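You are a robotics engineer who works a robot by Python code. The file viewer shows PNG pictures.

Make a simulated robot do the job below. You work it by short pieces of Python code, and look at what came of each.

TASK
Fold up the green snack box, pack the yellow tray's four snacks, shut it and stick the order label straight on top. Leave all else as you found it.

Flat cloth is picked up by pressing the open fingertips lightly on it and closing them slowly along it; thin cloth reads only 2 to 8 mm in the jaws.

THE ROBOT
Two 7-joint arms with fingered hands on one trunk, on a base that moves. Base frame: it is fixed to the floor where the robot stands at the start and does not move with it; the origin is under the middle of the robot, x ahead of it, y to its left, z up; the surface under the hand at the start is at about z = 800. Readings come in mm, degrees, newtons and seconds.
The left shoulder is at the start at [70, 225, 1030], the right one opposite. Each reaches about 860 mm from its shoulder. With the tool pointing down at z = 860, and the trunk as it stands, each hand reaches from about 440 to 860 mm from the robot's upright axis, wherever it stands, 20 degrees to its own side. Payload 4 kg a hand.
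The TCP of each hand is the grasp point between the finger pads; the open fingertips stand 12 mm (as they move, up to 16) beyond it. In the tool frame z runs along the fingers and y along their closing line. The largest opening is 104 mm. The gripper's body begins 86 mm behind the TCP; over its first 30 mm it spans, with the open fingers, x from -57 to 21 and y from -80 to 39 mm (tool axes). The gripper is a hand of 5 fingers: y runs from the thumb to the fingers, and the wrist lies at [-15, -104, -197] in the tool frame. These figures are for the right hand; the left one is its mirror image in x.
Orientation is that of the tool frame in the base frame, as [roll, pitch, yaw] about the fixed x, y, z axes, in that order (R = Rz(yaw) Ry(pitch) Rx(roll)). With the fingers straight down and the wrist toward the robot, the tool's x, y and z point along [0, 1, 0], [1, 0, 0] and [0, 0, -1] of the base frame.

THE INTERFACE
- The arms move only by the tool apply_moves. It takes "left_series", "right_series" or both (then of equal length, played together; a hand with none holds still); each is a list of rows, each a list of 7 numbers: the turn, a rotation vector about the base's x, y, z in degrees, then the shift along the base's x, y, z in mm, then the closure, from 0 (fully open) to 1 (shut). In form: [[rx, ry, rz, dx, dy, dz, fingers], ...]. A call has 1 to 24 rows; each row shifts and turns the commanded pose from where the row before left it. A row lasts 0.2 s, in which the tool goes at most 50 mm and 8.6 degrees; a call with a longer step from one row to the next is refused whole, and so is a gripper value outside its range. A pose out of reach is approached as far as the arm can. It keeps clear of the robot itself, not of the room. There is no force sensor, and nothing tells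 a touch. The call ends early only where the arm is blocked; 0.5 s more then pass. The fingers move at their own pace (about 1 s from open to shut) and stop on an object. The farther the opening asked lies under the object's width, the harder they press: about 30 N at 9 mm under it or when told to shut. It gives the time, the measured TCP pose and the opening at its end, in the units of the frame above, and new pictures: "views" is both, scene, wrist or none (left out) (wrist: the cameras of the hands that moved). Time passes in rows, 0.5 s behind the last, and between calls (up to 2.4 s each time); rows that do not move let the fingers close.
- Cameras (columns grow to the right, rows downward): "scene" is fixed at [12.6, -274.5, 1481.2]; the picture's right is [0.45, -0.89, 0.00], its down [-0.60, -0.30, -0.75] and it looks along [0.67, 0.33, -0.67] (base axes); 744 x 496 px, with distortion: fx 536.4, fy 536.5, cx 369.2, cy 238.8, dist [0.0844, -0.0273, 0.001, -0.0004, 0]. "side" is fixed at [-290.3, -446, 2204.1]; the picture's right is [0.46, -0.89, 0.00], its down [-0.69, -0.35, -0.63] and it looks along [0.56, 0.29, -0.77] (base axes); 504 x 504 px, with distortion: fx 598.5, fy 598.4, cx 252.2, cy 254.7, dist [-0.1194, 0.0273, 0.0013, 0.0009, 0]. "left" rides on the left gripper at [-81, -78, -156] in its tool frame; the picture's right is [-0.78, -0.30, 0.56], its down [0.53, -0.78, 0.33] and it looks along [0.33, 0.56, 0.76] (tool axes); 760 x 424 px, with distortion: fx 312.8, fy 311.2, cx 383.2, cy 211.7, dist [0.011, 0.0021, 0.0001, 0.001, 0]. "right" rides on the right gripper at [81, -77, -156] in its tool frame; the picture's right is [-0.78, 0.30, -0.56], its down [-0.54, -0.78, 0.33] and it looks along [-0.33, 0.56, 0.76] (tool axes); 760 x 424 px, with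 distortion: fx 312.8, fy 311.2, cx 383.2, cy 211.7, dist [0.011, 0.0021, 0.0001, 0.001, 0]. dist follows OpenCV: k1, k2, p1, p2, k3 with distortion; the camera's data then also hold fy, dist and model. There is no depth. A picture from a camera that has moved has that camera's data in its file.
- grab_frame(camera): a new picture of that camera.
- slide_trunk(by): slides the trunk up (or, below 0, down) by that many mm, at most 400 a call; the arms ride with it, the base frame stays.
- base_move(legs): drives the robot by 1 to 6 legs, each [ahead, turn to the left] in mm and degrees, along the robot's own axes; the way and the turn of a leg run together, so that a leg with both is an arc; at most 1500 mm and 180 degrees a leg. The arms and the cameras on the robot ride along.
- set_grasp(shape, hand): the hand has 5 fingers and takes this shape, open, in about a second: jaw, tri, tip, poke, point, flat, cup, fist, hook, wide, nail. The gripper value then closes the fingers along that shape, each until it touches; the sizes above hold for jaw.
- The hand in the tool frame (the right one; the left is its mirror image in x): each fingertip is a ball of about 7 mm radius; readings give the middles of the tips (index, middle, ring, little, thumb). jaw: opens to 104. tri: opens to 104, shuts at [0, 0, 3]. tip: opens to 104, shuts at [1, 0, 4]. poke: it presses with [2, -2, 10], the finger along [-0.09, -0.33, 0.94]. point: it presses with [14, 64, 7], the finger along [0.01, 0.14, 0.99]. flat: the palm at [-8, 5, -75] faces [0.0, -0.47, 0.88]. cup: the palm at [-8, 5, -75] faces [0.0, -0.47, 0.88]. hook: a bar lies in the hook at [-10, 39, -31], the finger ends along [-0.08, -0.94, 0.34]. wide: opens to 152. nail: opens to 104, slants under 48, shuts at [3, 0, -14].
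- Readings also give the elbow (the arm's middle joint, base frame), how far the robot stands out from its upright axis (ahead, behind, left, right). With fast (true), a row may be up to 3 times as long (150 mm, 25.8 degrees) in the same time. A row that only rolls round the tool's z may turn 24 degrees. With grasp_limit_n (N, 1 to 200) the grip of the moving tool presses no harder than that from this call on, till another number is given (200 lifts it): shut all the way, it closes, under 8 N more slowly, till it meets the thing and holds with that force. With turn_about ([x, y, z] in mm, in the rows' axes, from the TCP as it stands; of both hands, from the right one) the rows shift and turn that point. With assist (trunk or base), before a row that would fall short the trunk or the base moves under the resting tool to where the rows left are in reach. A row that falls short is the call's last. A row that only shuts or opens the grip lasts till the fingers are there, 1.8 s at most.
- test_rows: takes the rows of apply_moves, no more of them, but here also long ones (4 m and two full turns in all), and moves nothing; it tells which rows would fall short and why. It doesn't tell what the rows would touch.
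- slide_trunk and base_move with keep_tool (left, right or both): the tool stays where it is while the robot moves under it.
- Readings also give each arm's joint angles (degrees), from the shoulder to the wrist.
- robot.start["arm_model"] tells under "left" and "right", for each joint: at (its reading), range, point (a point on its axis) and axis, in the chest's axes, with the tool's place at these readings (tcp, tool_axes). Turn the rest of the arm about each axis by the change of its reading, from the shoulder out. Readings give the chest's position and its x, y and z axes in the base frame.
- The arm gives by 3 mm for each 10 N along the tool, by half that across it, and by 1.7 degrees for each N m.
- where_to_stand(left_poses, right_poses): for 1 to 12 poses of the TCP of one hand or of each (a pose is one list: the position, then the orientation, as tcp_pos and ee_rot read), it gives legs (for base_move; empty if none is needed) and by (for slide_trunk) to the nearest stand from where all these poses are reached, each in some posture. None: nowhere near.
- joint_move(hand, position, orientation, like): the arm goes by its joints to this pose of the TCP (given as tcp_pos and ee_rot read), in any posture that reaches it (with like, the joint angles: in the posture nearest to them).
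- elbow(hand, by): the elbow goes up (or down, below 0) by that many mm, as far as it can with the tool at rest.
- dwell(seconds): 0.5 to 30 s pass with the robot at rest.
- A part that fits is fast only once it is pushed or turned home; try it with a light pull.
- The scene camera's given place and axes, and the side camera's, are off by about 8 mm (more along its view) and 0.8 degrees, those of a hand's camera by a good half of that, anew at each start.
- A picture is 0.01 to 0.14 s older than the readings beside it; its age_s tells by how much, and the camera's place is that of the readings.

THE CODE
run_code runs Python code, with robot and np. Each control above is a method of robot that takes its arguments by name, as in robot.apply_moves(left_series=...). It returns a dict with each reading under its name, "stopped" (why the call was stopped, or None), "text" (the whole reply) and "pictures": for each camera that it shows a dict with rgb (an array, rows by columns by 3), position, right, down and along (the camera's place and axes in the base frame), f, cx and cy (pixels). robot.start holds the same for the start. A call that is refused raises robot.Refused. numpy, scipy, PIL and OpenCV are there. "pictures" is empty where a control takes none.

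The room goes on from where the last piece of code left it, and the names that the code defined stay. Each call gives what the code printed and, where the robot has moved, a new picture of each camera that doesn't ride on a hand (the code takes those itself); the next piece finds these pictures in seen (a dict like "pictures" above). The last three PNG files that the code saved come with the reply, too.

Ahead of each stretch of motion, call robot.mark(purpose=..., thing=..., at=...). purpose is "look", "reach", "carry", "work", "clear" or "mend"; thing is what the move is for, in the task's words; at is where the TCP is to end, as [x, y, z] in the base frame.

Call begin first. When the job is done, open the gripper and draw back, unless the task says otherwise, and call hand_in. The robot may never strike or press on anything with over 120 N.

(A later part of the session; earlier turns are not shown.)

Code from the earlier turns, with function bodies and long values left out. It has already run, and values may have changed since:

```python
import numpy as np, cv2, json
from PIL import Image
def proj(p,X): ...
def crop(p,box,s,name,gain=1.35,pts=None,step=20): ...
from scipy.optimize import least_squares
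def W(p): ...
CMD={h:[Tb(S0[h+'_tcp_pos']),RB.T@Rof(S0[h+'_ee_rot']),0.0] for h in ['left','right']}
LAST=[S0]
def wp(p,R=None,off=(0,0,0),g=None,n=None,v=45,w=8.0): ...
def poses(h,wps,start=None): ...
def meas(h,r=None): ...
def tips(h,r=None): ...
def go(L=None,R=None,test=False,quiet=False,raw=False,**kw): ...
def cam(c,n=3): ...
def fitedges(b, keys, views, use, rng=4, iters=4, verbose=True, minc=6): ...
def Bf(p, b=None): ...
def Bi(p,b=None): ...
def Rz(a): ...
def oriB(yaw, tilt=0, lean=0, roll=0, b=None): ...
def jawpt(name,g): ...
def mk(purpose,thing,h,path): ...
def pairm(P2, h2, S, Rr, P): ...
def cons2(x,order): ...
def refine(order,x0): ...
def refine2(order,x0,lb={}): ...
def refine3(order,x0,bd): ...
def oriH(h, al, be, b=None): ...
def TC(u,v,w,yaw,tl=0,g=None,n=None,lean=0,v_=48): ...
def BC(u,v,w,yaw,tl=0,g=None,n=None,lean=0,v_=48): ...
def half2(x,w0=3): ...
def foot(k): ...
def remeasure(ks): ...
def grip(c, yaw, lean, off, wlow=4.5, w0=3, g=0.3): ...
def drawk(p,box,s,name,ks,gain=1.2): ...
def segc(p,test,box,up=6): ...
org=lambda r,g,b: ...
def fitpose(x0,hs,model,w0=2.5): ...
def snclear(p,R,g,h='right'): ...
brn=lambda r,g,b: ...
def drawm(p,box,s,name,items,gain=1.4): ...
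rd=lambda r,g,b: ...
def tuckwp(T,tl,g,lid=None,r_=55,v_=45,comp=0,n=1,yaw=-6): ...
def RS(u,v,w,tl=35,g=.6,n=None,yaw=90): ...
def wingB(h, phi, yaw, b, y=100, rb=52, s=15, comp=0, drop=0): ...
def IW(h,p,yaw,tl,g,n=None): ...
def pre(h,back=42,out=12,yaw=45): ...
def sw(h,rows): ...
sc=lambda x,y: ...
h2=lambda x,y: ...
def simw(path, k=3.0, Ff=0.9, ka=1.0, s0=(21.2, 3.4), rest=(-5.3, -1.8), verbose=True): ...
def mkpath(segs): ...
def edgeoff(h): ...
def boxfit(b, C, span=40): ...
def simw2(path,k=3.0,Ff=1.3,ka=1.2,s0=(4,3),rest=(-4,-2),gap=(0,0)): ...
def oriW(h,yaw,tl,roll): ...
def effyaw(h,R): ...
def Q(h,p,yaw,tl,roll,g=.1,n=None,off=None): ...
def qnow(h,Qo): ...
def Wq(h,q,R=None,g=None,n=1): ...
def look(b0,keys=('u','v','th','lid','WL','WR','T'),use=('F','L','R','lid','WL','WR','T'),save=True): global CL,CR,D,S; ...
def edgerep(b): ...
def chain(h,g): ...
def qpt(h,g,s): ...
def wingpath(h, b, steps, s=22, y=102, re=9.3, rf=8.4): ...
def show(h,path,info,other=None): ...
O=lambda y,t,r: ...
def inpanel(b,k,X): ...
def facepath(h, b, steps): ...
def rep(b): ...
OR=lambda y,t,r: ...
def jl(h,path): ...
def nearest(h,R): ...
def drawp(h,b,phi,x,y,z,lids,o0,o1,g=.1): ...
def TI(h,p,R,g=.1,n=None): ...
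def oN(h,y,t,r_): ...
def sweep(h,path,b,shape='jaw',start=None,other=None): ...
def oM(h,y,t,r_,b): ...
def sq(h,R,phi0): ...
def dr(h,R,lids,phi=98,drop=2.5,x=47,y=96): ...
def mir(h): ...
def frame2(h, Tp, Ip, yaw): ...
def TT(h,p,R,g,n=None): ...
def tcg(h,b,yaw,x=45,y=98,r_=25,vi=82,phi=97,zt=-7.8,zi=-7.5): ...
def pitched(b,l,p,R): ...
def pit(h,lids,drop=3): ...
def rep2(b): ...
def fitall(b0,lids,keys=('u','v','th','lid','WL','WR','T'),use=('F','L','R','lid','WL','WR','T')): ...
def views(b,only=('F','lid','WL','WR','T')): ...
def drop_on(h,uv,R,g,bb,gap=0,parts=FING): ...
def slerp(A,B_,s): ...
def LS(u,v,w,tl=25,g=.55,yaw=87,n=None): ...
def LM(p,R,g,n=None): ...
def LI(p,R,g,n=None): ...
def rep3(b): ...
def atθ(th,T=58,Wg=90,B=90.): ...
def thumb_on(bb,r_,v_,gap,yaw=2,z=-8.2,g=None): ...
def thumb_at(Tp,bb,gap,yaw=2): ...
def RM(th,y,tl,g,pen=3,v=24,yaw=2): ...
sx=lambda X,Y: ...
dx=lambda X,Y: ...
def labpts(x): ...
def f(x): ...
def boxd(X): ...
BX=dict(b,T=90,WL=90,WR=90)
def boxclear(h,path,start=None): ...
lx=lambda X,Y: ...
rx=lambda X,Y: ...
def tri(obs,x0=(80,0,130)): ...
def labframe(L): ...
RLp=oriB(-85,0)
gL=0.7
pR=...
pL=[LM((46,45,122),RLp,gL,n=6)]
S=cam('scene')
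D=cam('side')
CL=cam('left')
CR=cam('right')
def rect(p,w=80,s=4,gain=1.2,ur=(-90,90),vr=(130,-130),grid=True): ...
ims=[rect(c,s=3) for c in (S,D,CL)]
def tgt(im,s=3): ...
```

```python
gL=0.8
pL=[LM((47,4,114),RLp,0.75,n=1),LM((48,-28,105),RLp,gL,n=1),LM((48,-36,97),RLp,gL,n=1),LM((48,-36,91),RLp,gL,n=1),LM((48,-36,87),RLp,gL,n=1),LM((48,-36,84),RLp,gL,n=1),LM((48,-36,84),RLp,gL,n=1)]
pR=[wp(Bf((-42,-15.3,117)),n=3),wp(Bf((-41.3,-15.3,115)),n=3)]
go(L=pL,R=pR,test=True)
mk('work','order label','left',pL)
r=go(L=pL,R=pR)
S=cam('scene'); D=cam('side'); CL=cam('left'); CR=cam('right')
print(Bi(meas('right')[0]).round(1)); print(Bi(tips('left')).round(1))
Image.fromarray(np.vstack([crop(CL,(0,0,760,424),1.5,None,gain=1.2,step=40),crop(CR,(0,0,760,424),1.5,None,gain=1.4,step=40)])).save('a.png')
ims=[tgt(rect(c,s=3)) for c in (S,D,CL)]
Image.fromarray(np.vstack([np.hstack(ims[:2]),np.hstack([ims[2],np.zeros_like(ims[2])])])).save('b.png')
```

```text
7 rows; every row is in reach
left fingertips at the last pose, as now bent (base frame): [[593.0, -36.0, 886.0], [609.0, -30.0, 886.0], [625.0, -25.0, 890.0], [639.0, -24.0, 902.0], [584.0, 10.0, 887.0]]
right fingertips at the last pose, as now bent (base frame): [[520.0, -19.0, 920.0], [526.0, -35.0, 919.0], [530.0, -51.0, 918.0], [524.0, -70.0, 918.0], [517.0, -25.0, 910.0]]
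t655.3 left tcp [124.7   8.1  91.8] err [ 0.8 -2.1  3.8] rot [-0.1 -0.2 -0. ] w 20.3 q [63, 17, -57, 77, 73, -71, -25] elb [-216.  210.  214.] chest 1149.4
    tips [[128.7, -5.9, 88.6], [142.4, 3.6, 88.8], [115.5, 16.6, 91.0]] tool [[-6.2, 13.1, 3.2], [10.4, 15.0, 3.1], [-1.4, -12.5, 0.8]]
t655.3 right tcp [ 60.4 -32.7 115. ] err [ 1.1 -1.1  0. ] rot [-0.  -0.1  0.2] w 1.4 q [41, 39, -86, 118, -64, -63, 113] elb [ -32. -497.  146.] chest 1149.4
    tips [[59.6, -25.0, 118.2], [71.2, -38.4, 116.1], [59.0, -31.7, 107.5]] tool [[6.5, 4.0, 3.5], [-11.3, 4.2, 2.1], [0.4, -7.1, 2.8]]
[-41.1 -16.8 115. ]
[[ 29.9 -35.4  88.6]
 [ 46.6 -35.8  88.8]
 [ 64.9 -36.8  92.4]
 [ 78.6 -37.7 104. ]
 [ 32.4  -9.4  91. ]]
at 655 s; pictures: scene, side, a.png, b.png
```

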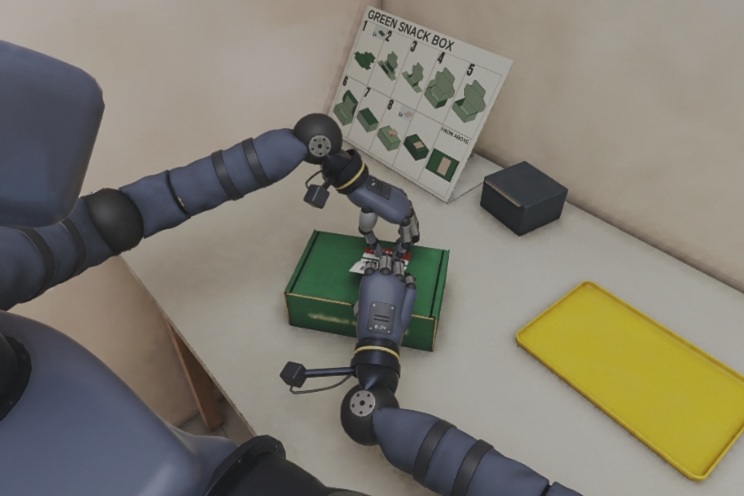

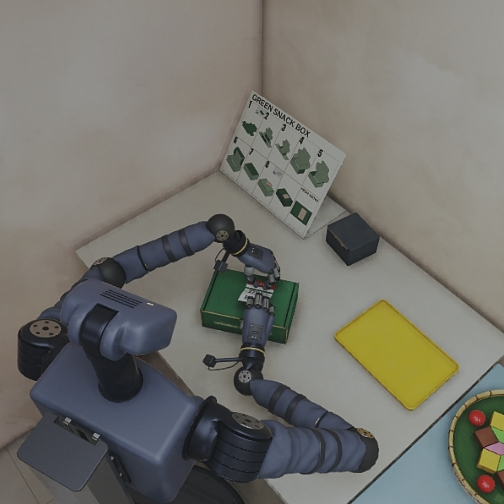

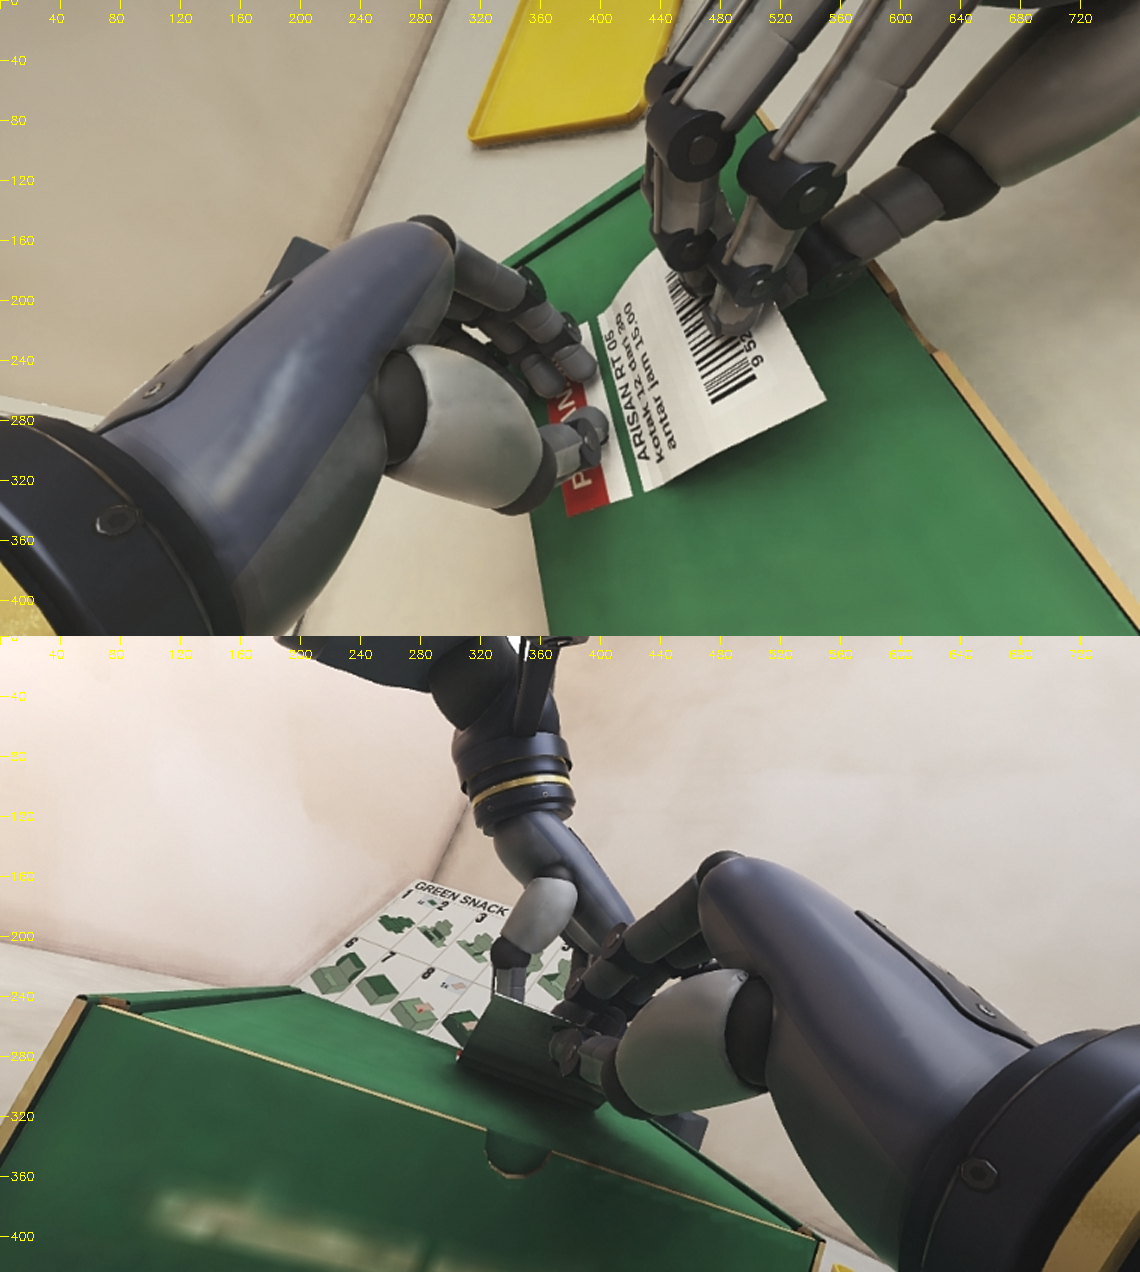

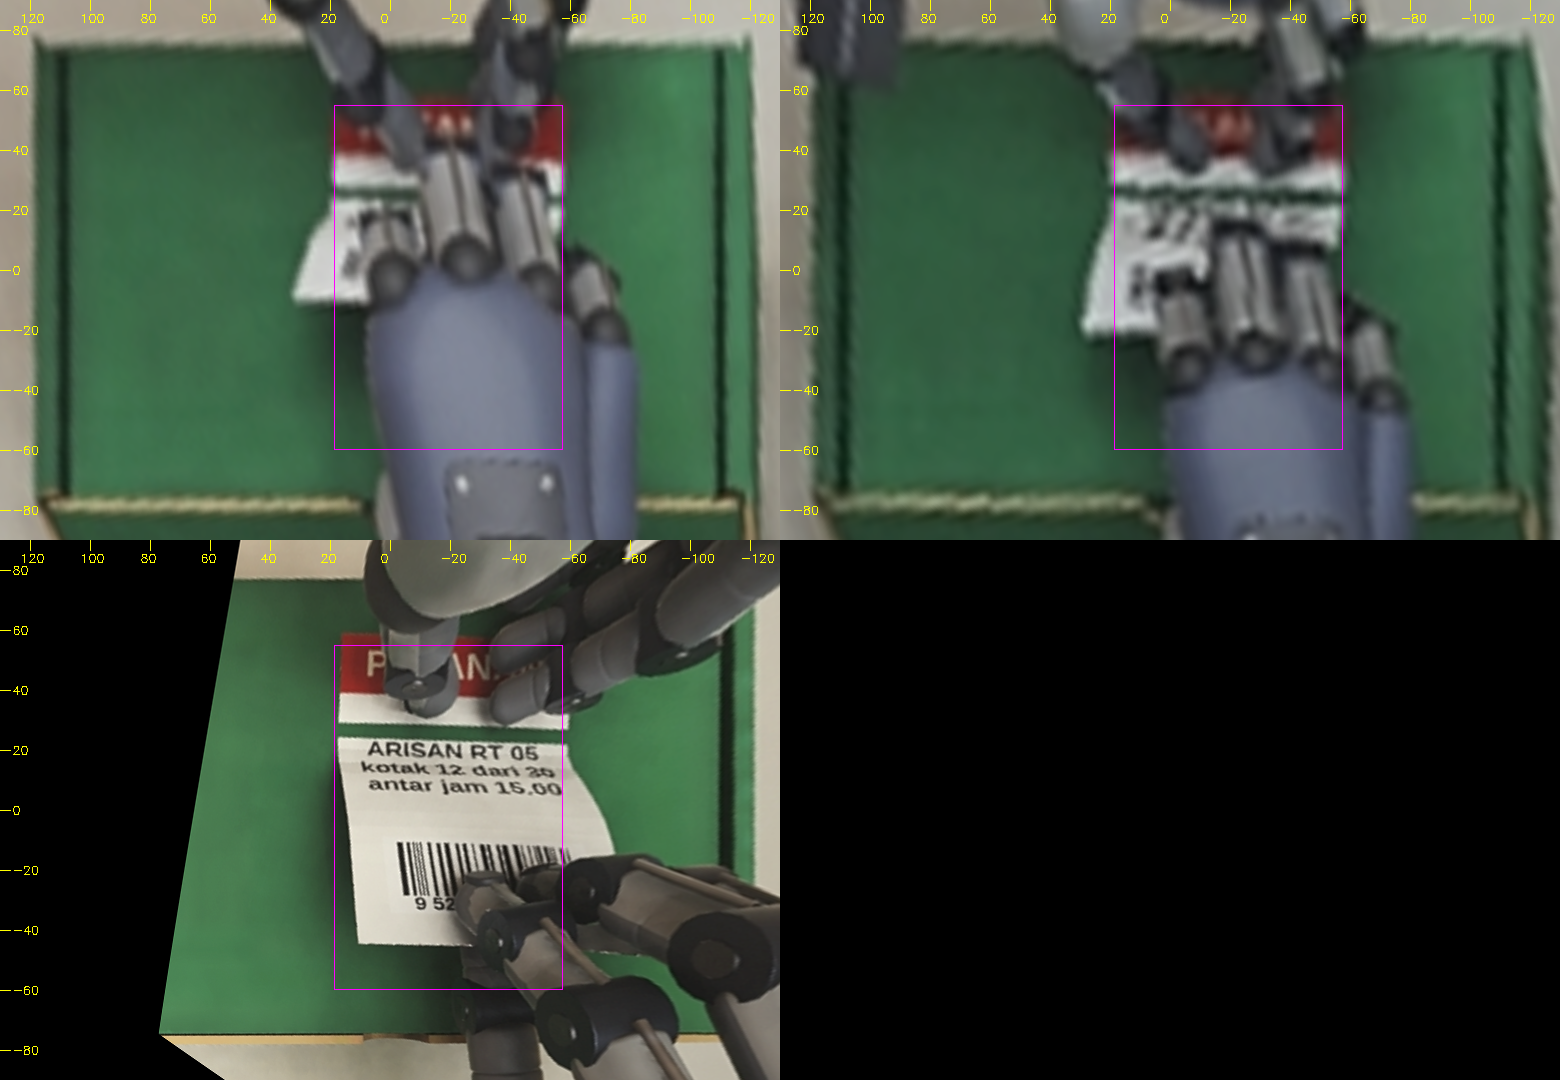

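```python
CL=cam('left',5); CR=cam('right',5)
Image.fromarray(crop(CL,(360,160,570,360),6,None,gain=1.1,step=20)).save('a.png')
Image.fromarray(crop(CR,(290,225,430,325),8,None,gain=3.5,step=20)).save('b.png')
```

```text
at 655 s; pictures: a.png, b.png
```

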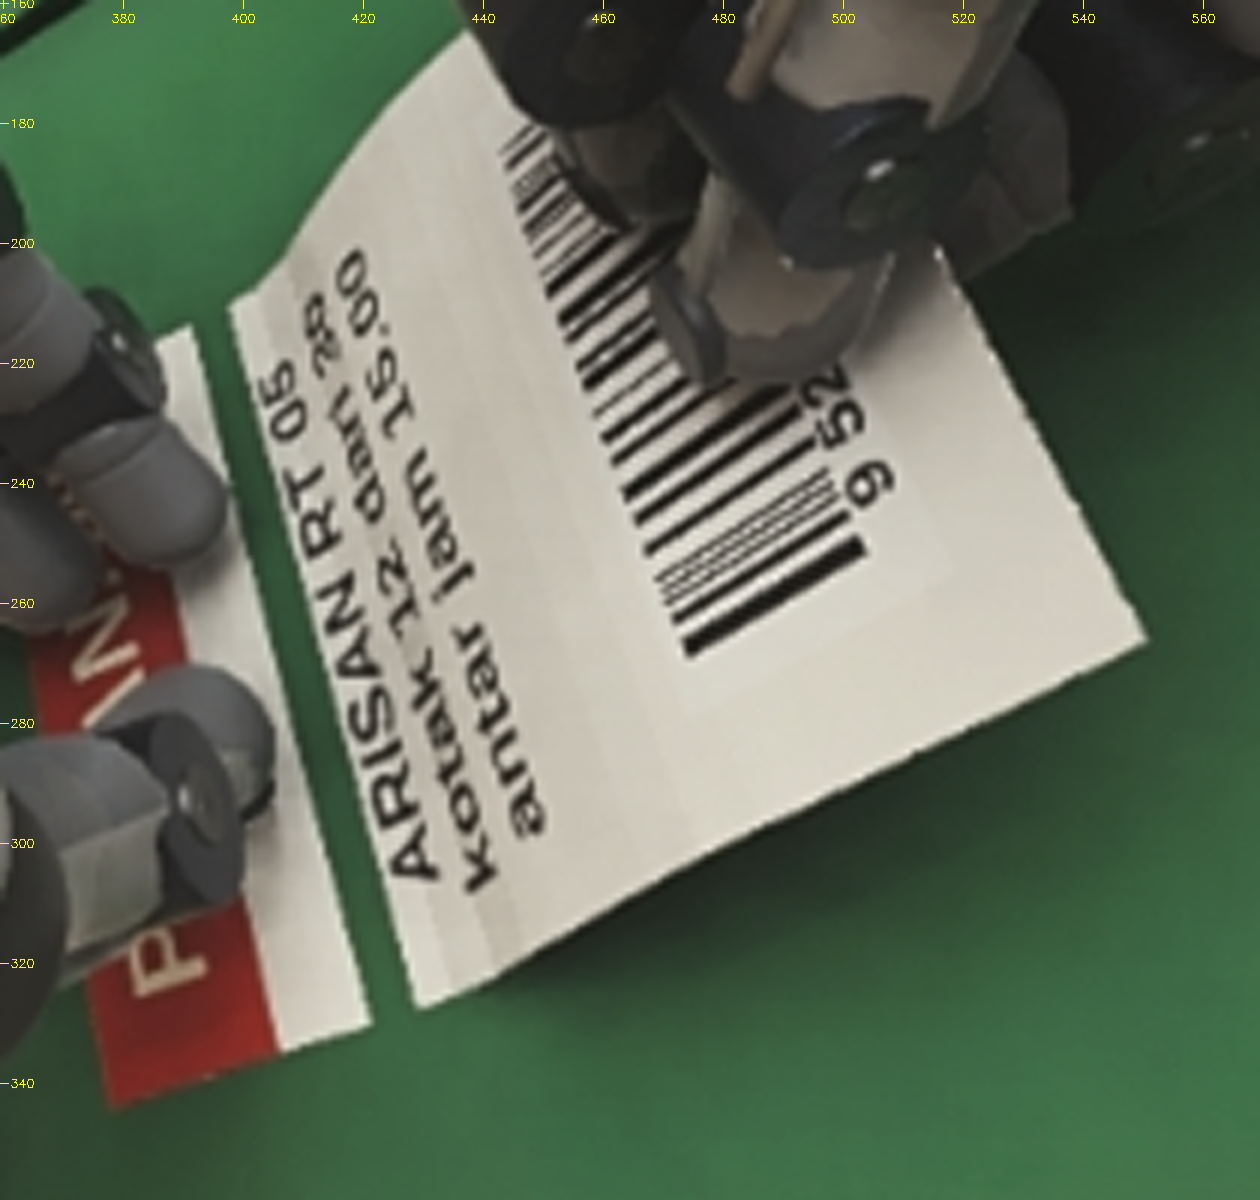

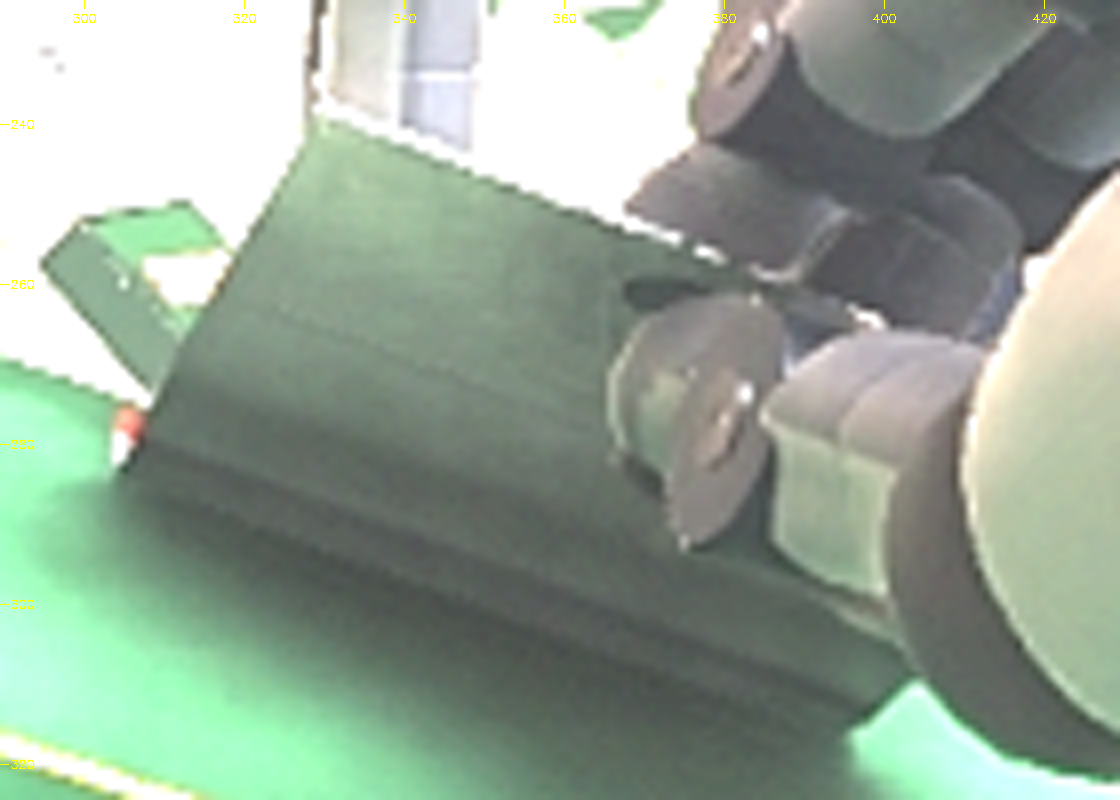

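```python
pR=[wp(Bf((-42.5,-15.3,117.5)),g=0.93,n=1),wp(Bf((-45,-15.3,120)),g=0.87,n=1),wp(Bf((-52,-15.5,120)),n=1),wp(Bf((-63,-16,120)),n=1),wp(Bf((-76,-17,121)),n=1),wp(Bf((-90,-24,125)),g=0.8,n=1)]
boxclear('right',pR); jl('right',pR); go(R=pR,test=True)
```

```text
[ 58. -32. 118.] 0.93 box thumb 7 table 53 other 48
[ 56. -34. 120.] 0.87 box thumb 8 table 56 other 47
[ 51. -38. 120.] 0.87 box thumb 8 table 56 other 54
[ 42. -45. 120.] 0.87 box thumbtip 12 table 56 other 64
[ 32. -53. 121.] 0.87 box thumbtip 17 table 57 other 76
[ 25. -67. 125.] 0.8 box thumbtip 23 table 61 other 87
right [ 41  39 -86 118 -63 -63 113] 0.0 0.0
right [ 41  39 -86 119 -63 -64 112] 0.0 0.0
right [ 40  40 -86 120 -64 -64 112] 0.1 0.0
right [ 39  40 -87 121 -65 -65 111] 0.0 0.0
right [ 38  42 -87 123 -66 -66 111] 0.0 0.0
right [ 38  44 -88 126 -67 -67 111] 0.0 0.0
6 rows; every row is in reach
right fingertips at the last pose, as now bent (base frame): [[474.0, -39.0, 930.0], [480.0, -55.0, 928.0], [485.0, -70.0, 928.0], [478.0, -89.0, 927.0], [471.0, -45.0, 919.0]]
at 655 s; pictures: scene, side
```

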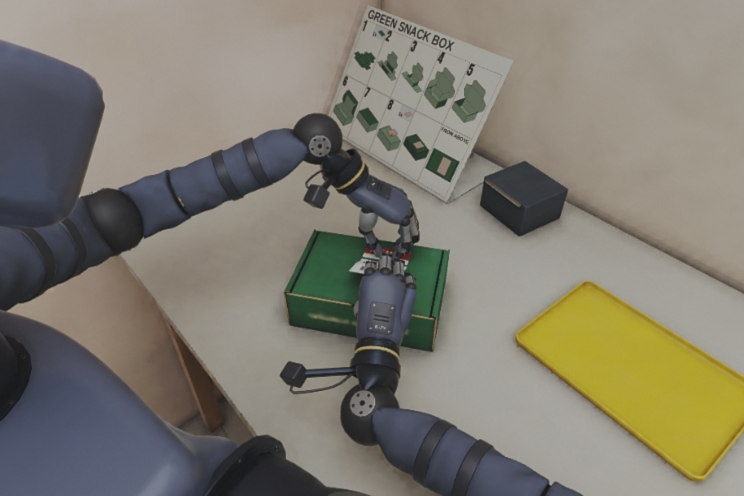

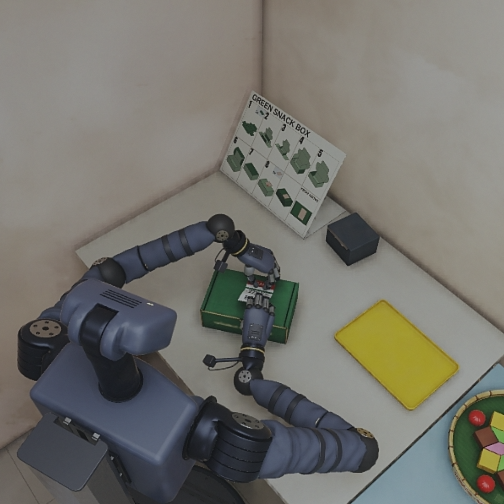

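```python
pR=[wp(Bf((-42,-15.3,117)),g=0.92,n=1),wp(Bf((-43,-15.3,119)),g=0.87,n=1),wp(Bf((-46,-15.3,120)),n=1),wp(Bf((-53,-15.5,120)),n=1),wp(Bf((-64,-16,120)),n=1),wp(Bf((-78,-18,121)),n=1),wp(Bf((-94,-26,124)),g=0.8,n=1)]
mk('clear','order label','right',pR)
r=go(R=pR)
S=cam('scene'); D=cam('side'); CL=cam('left'); CR=cam('right')
print(Bi(meas('right')[0]).round(1)); print(Bi(tips('left')).round(1))
Image.fromarray(np.vstack([crop(CL,(0,0,760,424),1.5,None,gain=1.2,step=40),crop(CR,(0,0,760,424),1.5,None,gain=1.4,step=40)])).save('a.png')
ims=[tgt(rect(c,s=3)) for c in (S,D,CL)]
Image.fromarray(np.vstack([np.hstack(ims[:2]),np.hstack([ims[2],np.zeros_like(ims[2])])])).save('b.png')
```

```text
t657.2 right tcp [ 24.4 -71.3 125.1] err [ 1.4 -0.1  1.1] rot [-0.  -0.1 -0.1] w 19.3 q [37, 45, -88, 127, -67, -67, 111] elb [ -47. -536.  155.] chest 1149.4
    tips [[28.9, -61.1, 139.5], [40.9, -72.8, 137.3], [18.0, -71.7, 107.6]] tool [[6.5, 16.6, 3.9], [-10.5, 17.3, 4.0], [1.3, -18.4, 2.9]]
[-92.9 -26.9 125.1]
[[ 28.8 -36.5  86.7]
 [ 45.2 -36.   87.6]
 [ 63.1 -35.7  90.9]
 [ 77.5 -37.4 102.1]
 [ 30.9  -4.7  87.8]]
at 658 s; pictures: scene, side, a.png, b.png
```

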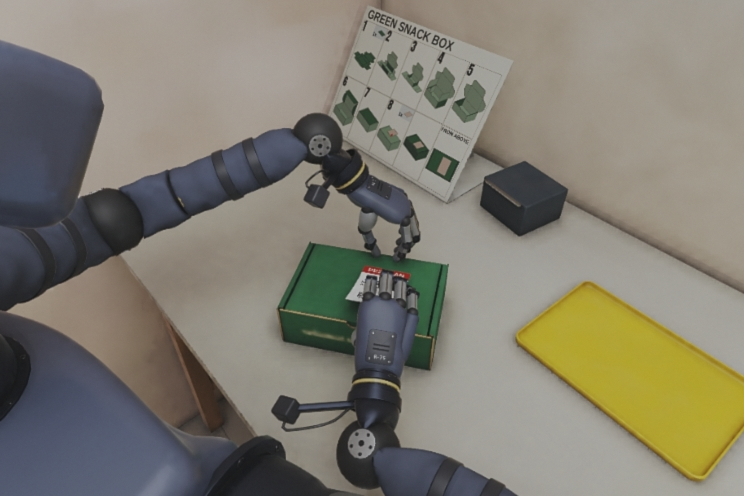

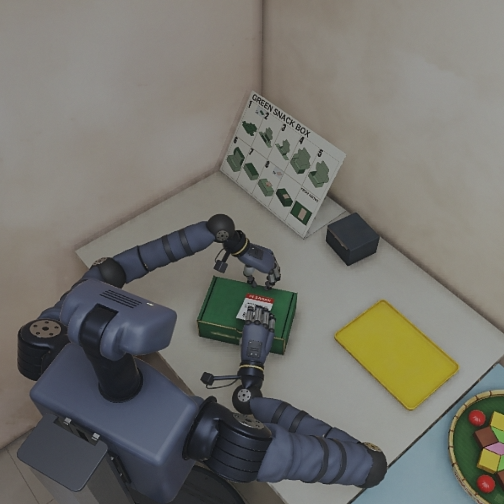

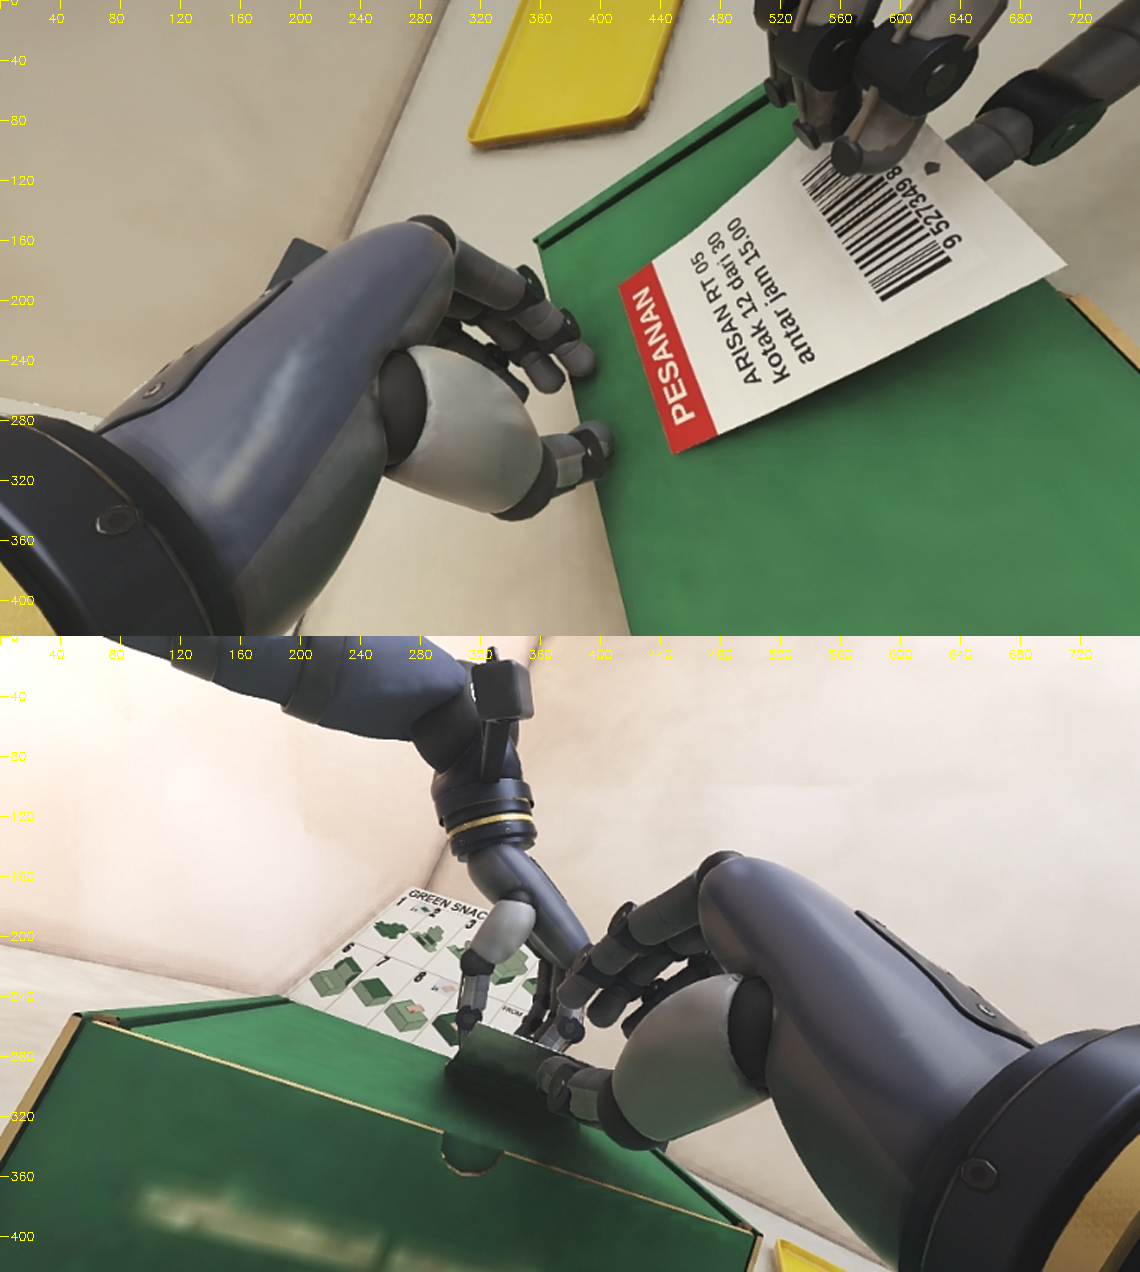

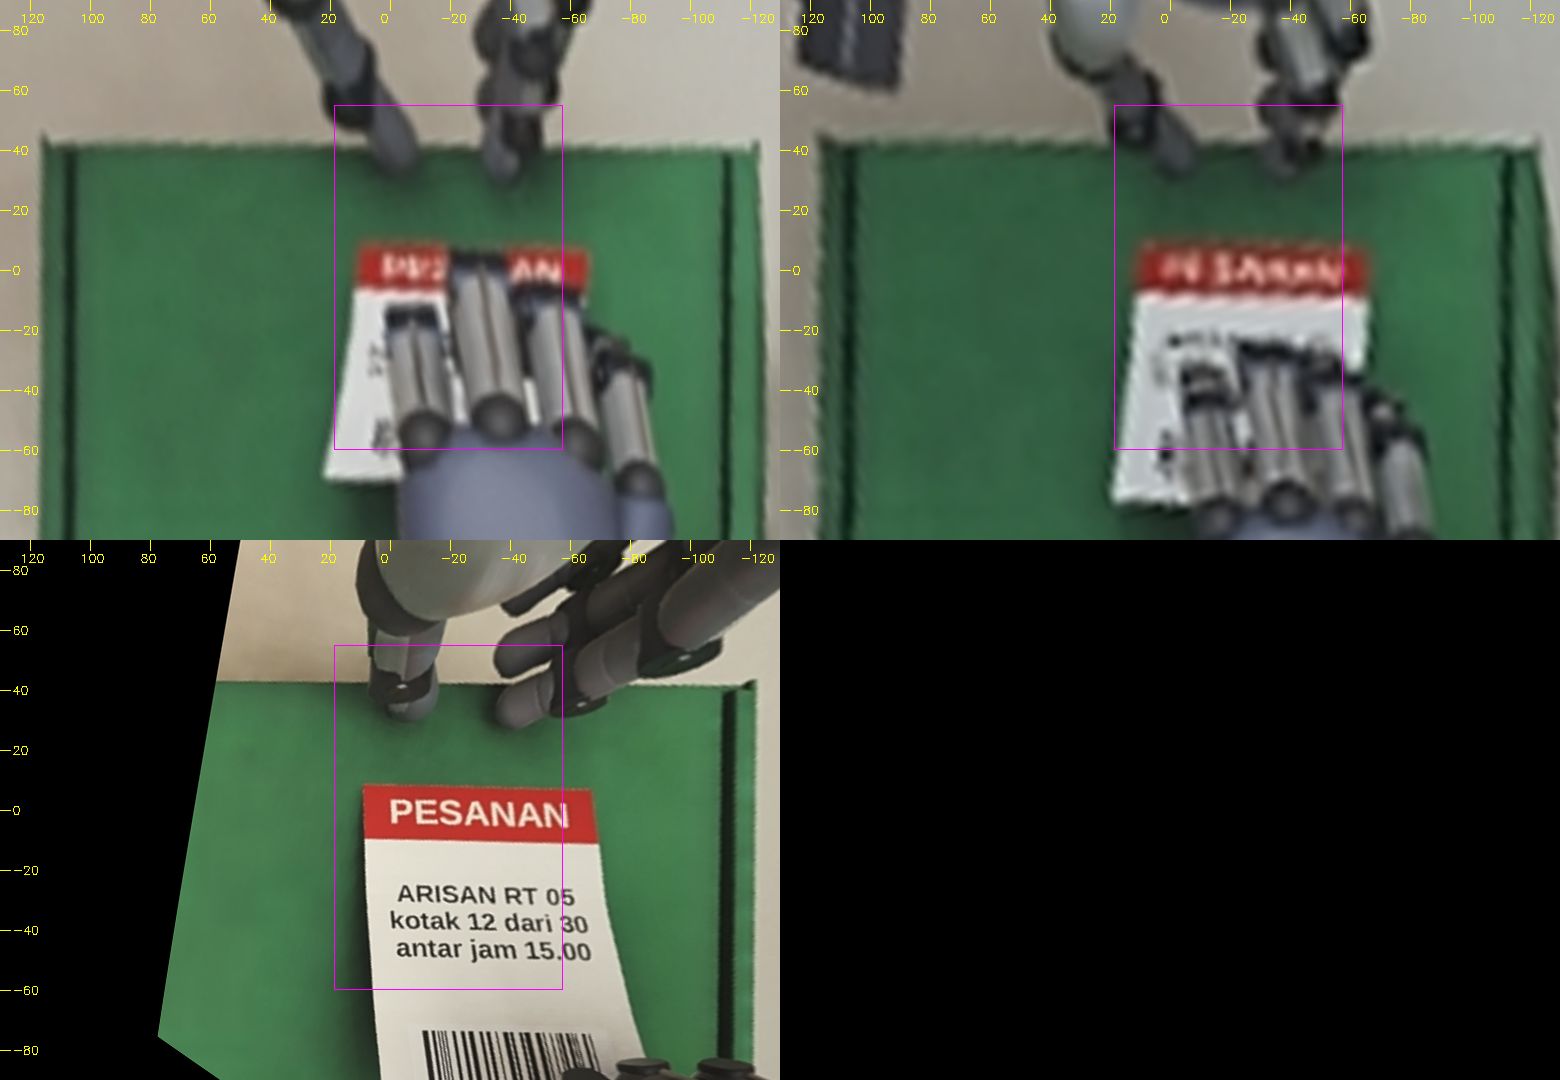

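```python
CL=cam('left',5); CR=cam('right',5); S=cam('scene',5); D=cam('side',5)
Image.fromarray(crop(CL,(500,40,740,220),5.5,None,gain=1.2,step=20)).save('a.png')
Image.fromarray(crop(CR,(280,215,450,345),8,None,gain=3.0,step=20)).save('b.png')
print(LAST[0]['text'])
print(Bi(meas('left')[0]),Bi(CMD['left'][0]))
```

```text
t: 657.2
left_tcp_pos: [590.8, -13.6, 891.2]
left_ee_rot: [179.9, -0.3, 17.5]
left_grip_width: 22.5
left_shape: jaw
left_fingertips: [[-5.7, 15.5, 3.5], [10.7, 16.4, 2.7], [28.6, 17.6, -0.5], [42.9, 20.5, -11.6], [-0.9, -16.0, 2.4]]
left_joint angles: [63.2, 16.9, -57.1, 77.2, 73.4, -71.5, -24.5]
left_elbow: [360.7, 306.3, 1015.4]
right_tcp_pos: [469.2, -47.5, 926.1]
right_ee_rot: [114.2, -9.4, 111.1]
right_grip_width: 19.3
right_shape: jaw
right_fingertips: [[6.5, 16.6, 3.9], [-10.5, 17.3, 4.0], [-27.5, 18.1, 1.2], [-42.6, 19.6, -11.7], [1.3, -18.4, 2.9]]
right_joint angles: [37.4, 45.1, -88.0, 127.1, -67.0, -66.7, 111.2]
right_elbow: [219.4, -445.9, 955.7]
right joints allow a turn about the tool's z of: [130.0, -130.0]
trunk travel left (down, up): [-645.0, 295.0]
robot x, y, heading: [-1.2, 2.5, -0.2]
stands out: [658.0, 270.0, 384.0, 510.0]
chest position: [-0.6, 0.1, 1149.4]
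chest axes: [[1.0, -0.0002, 0.0006], [0.0002, 1.0, 0.0004], [-0.0006, -0.0004, 1.0]]
[ 33.13422957 -20.54115939  90.2       ] [ 35.5253484  -19.62492542  88.        ]
at 658 s; pictures: a.png, b.png
```

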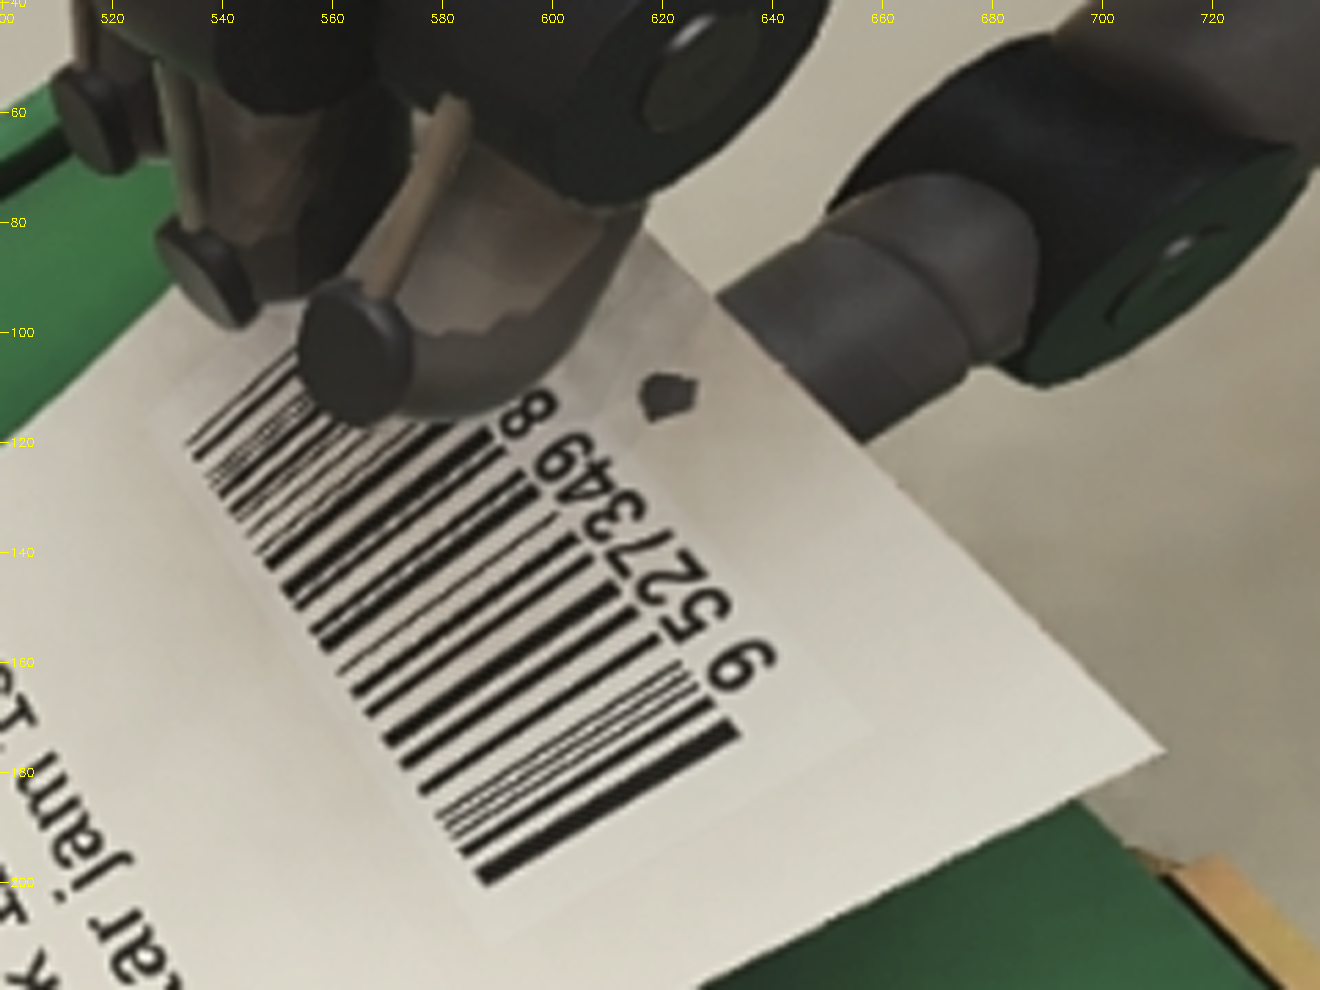

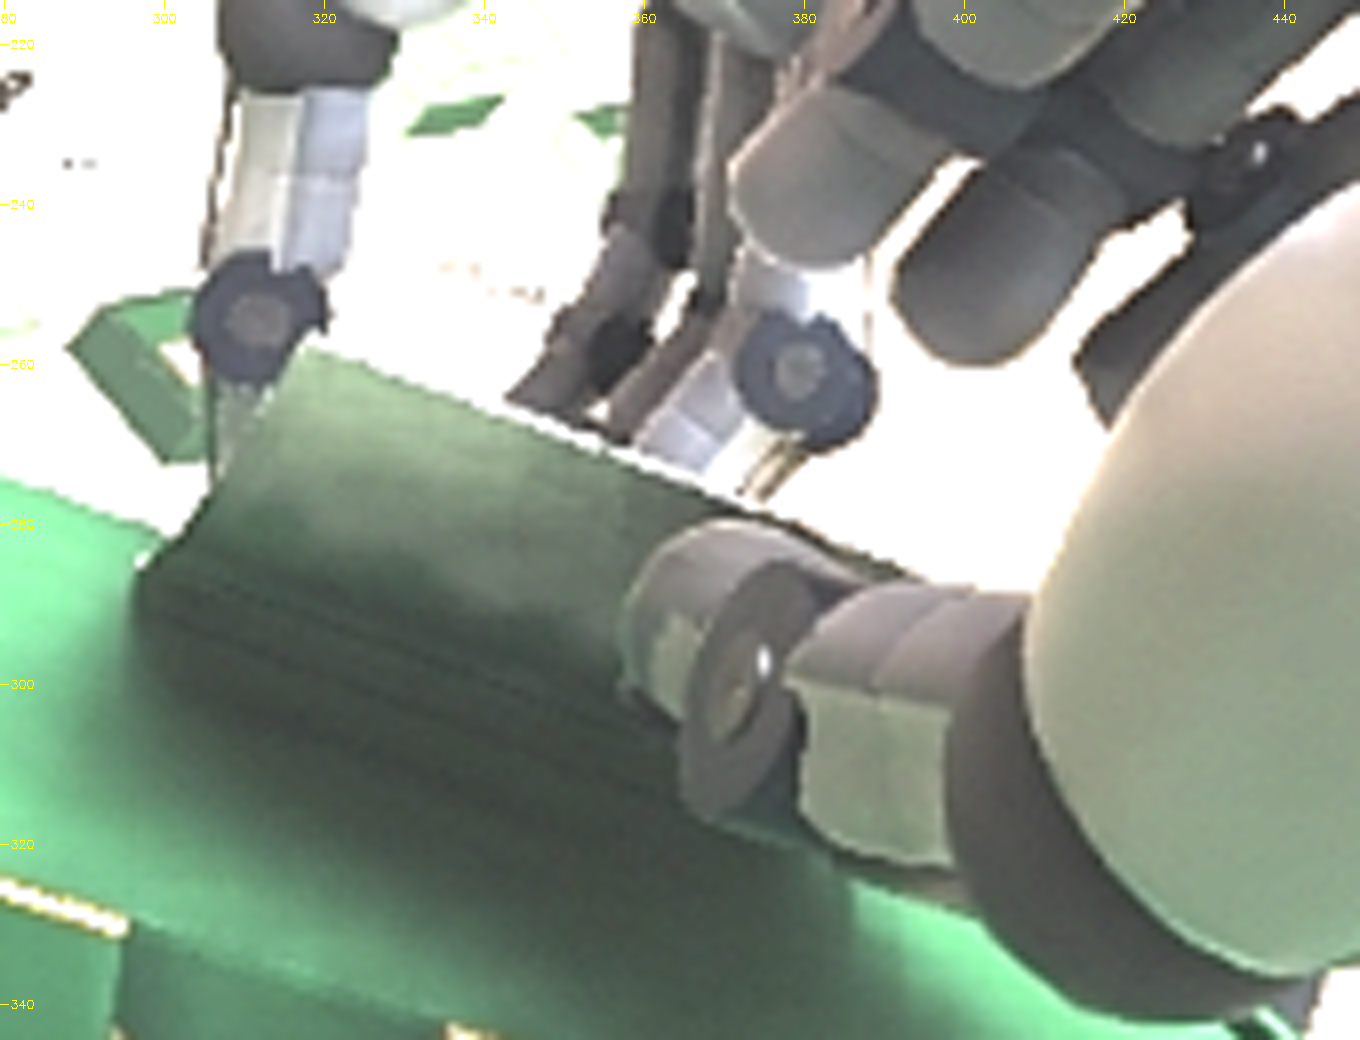

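```python
BXold=dict(BX)
c0=Bf((-33.7,-2.3,0)); b=dict(BX,u=c0[0],v=c0[1],th=BX['th']-0.4)
b=fitedges(b,['u','v','th'],[S,D,CL,CR],['F','L','R','lid','B'],rng=4); b=fitedges(b,['u','v','th','lid'],[S,D,CL,CR],['F','L','R','lid','B'],rng=2.5)
BX.update({k:b[k] for k in ('u','v','th')})
print(Bi(meas('right')[0]).round(1), Bi(tips('right')).round(1)); print(Bi(tips('left')).round(1))
def onplane(c,px,axis,val,x0=(0,0,90)):
    def f(q):
        p=np.insert(q,axis,val); return proj(c,W(Bf(p)))-np.array(px,float)
    s=least_squares(f,np.delete(np.array(x0,float),axis)); return np.insert(s.x,axis,val)
x,e=tri([(CL,np.array((711,176.))),(CR,np.array((316.5,257.)))]); print('NL',Bi(x).round(1),e)
print('FL',onplane(CL,(448.5,303),2,80.3).round(1),'FR',onplane(CL,(411.5,190.5),2,80.3).round(1))
Image.fromarray(crop(CL,(400,60,730,320),4,None,gain=1.2,step=20)).save('a.png')
ims=[tgt(rect(c,s=3)) for c in (S,D,CL)]
Image.fromarray(np.vstack([np.hstack(ims[:2]),np.hstack([ims[2],np.zeros_like(ims[2])])])).save('b.png')
```

```text
Traceback (most recent call last):
  File "code46", line 4, in panels
    T,G=_panels(dict(b,u=0,v=0,th=0))
        ~~~~~~~^^^^^^^^^^^^^^^^^^^^^^
  File "code22", line 15, in panels
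    T['B']=child(T['base'],(77,0,0),0,b['B']); G['B']=rect(78.5,114.5)
                                                      ~~~~^^^^^^^^^^^^
  File "code377", line 6, in rect
    uv=proj(p,W(Pt)).reshape(U.shape+(2,)).astype(np.float32)
       ~~~~^^^^^^^^^
  File "code2", line 9, in proj
    c=(X-p['position'])@RR(p).T
         ~^^^^^^^^^^^^
TypeError: 'float' object is not subscriptable
at 658 s; pictures: none, as the robot has not moved
```

```python
rectv=rect
def rect(l,w0,w1=None): w1=w1 or w0; return np.array([(0,-w0),(l,-w1),(l,w1),(0,w0)],float)
c0=Bf((-33.7,-2.3,0)); b=dict(BX,u=c0[0],v=c0[1],th=BX['th']-0.4)
b=fitedges(b,['u','v','th'],[S,D,CL,CR],['F','L','R','lid','B'],rng=4); b=fitedges(b,['u','v','th','lid'],[S,D,CL,CR],['F','L','R','lid','B'],rng=2.5)
BX.update({k:b[k] for k in ('u','v','th')})
print(Bi(meas('right')[0]).round(1), Bi(tips('right')).round(1)); print(Bi(tips('left')).round(1))
def onplane(c,px,axis,val,x0=(0,0,90)):
    def f(q):
        p=np.insert(q,axis,val); return proj(c,W(Bf(p)))-np.array(px,float)
    s=least_squares(f,np.delete(np.array(x0,float),axis)); return np.insert(s.x,axis,val)
x,e=tri([(CL,np.array((711,176.))),(CR,np.array((316.5,257.)))]); print('NL',Bi(x).round(1),e)
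print('FL',onplane(CL,(448.5,303),2,80.3).round(1),'FR',onplane(CL,(411.5,190.5),2,80.3).round(1))
Image.fromarray(crop(CL,(400,60,730,320),4,None,gain=1.2,step=20)).save('a.png')
ims=[tgt(rectv(c,s=3)) for c in (S,D,CL)]
Image.fromarray(np.vstack([np.hstack(ims[:2]),np.hstack([ims[2],np.zeros_like(ims[2])])])).save('b.png')
```

```text
{'u': 58.5, 'v': -16.6, 'th': 35.3} n 902 med 0.77
{'u': 58.2, 'v': -16.3, 'th': 35.2, 'lid': 89.9} n 801 med 0.59
[-59.3 -25.4 125.1] [[-49.7 -19.6 139.5]
 [-46.7 -36.2 137.3]
 [-46.1 -53.4 136.4]
 [-54.6 -71.  140.5]
 [-64.8 -22.  107.6]]
[[ 62.5 -33.2  86.7]
 [ 78.9 -32.5  87.6]
 [ 96.9 -32.   90.9]
 [111.3 -33.4 102.1]
 [ 64.2  -1.4  87.8]]
NL [-66.4  12.6 115.7] 0.2
FL [41.3 12.4 80.3] FR [ 41.1 -63.8  80.3]
at 658 s; pictures: a.png, b.png
```

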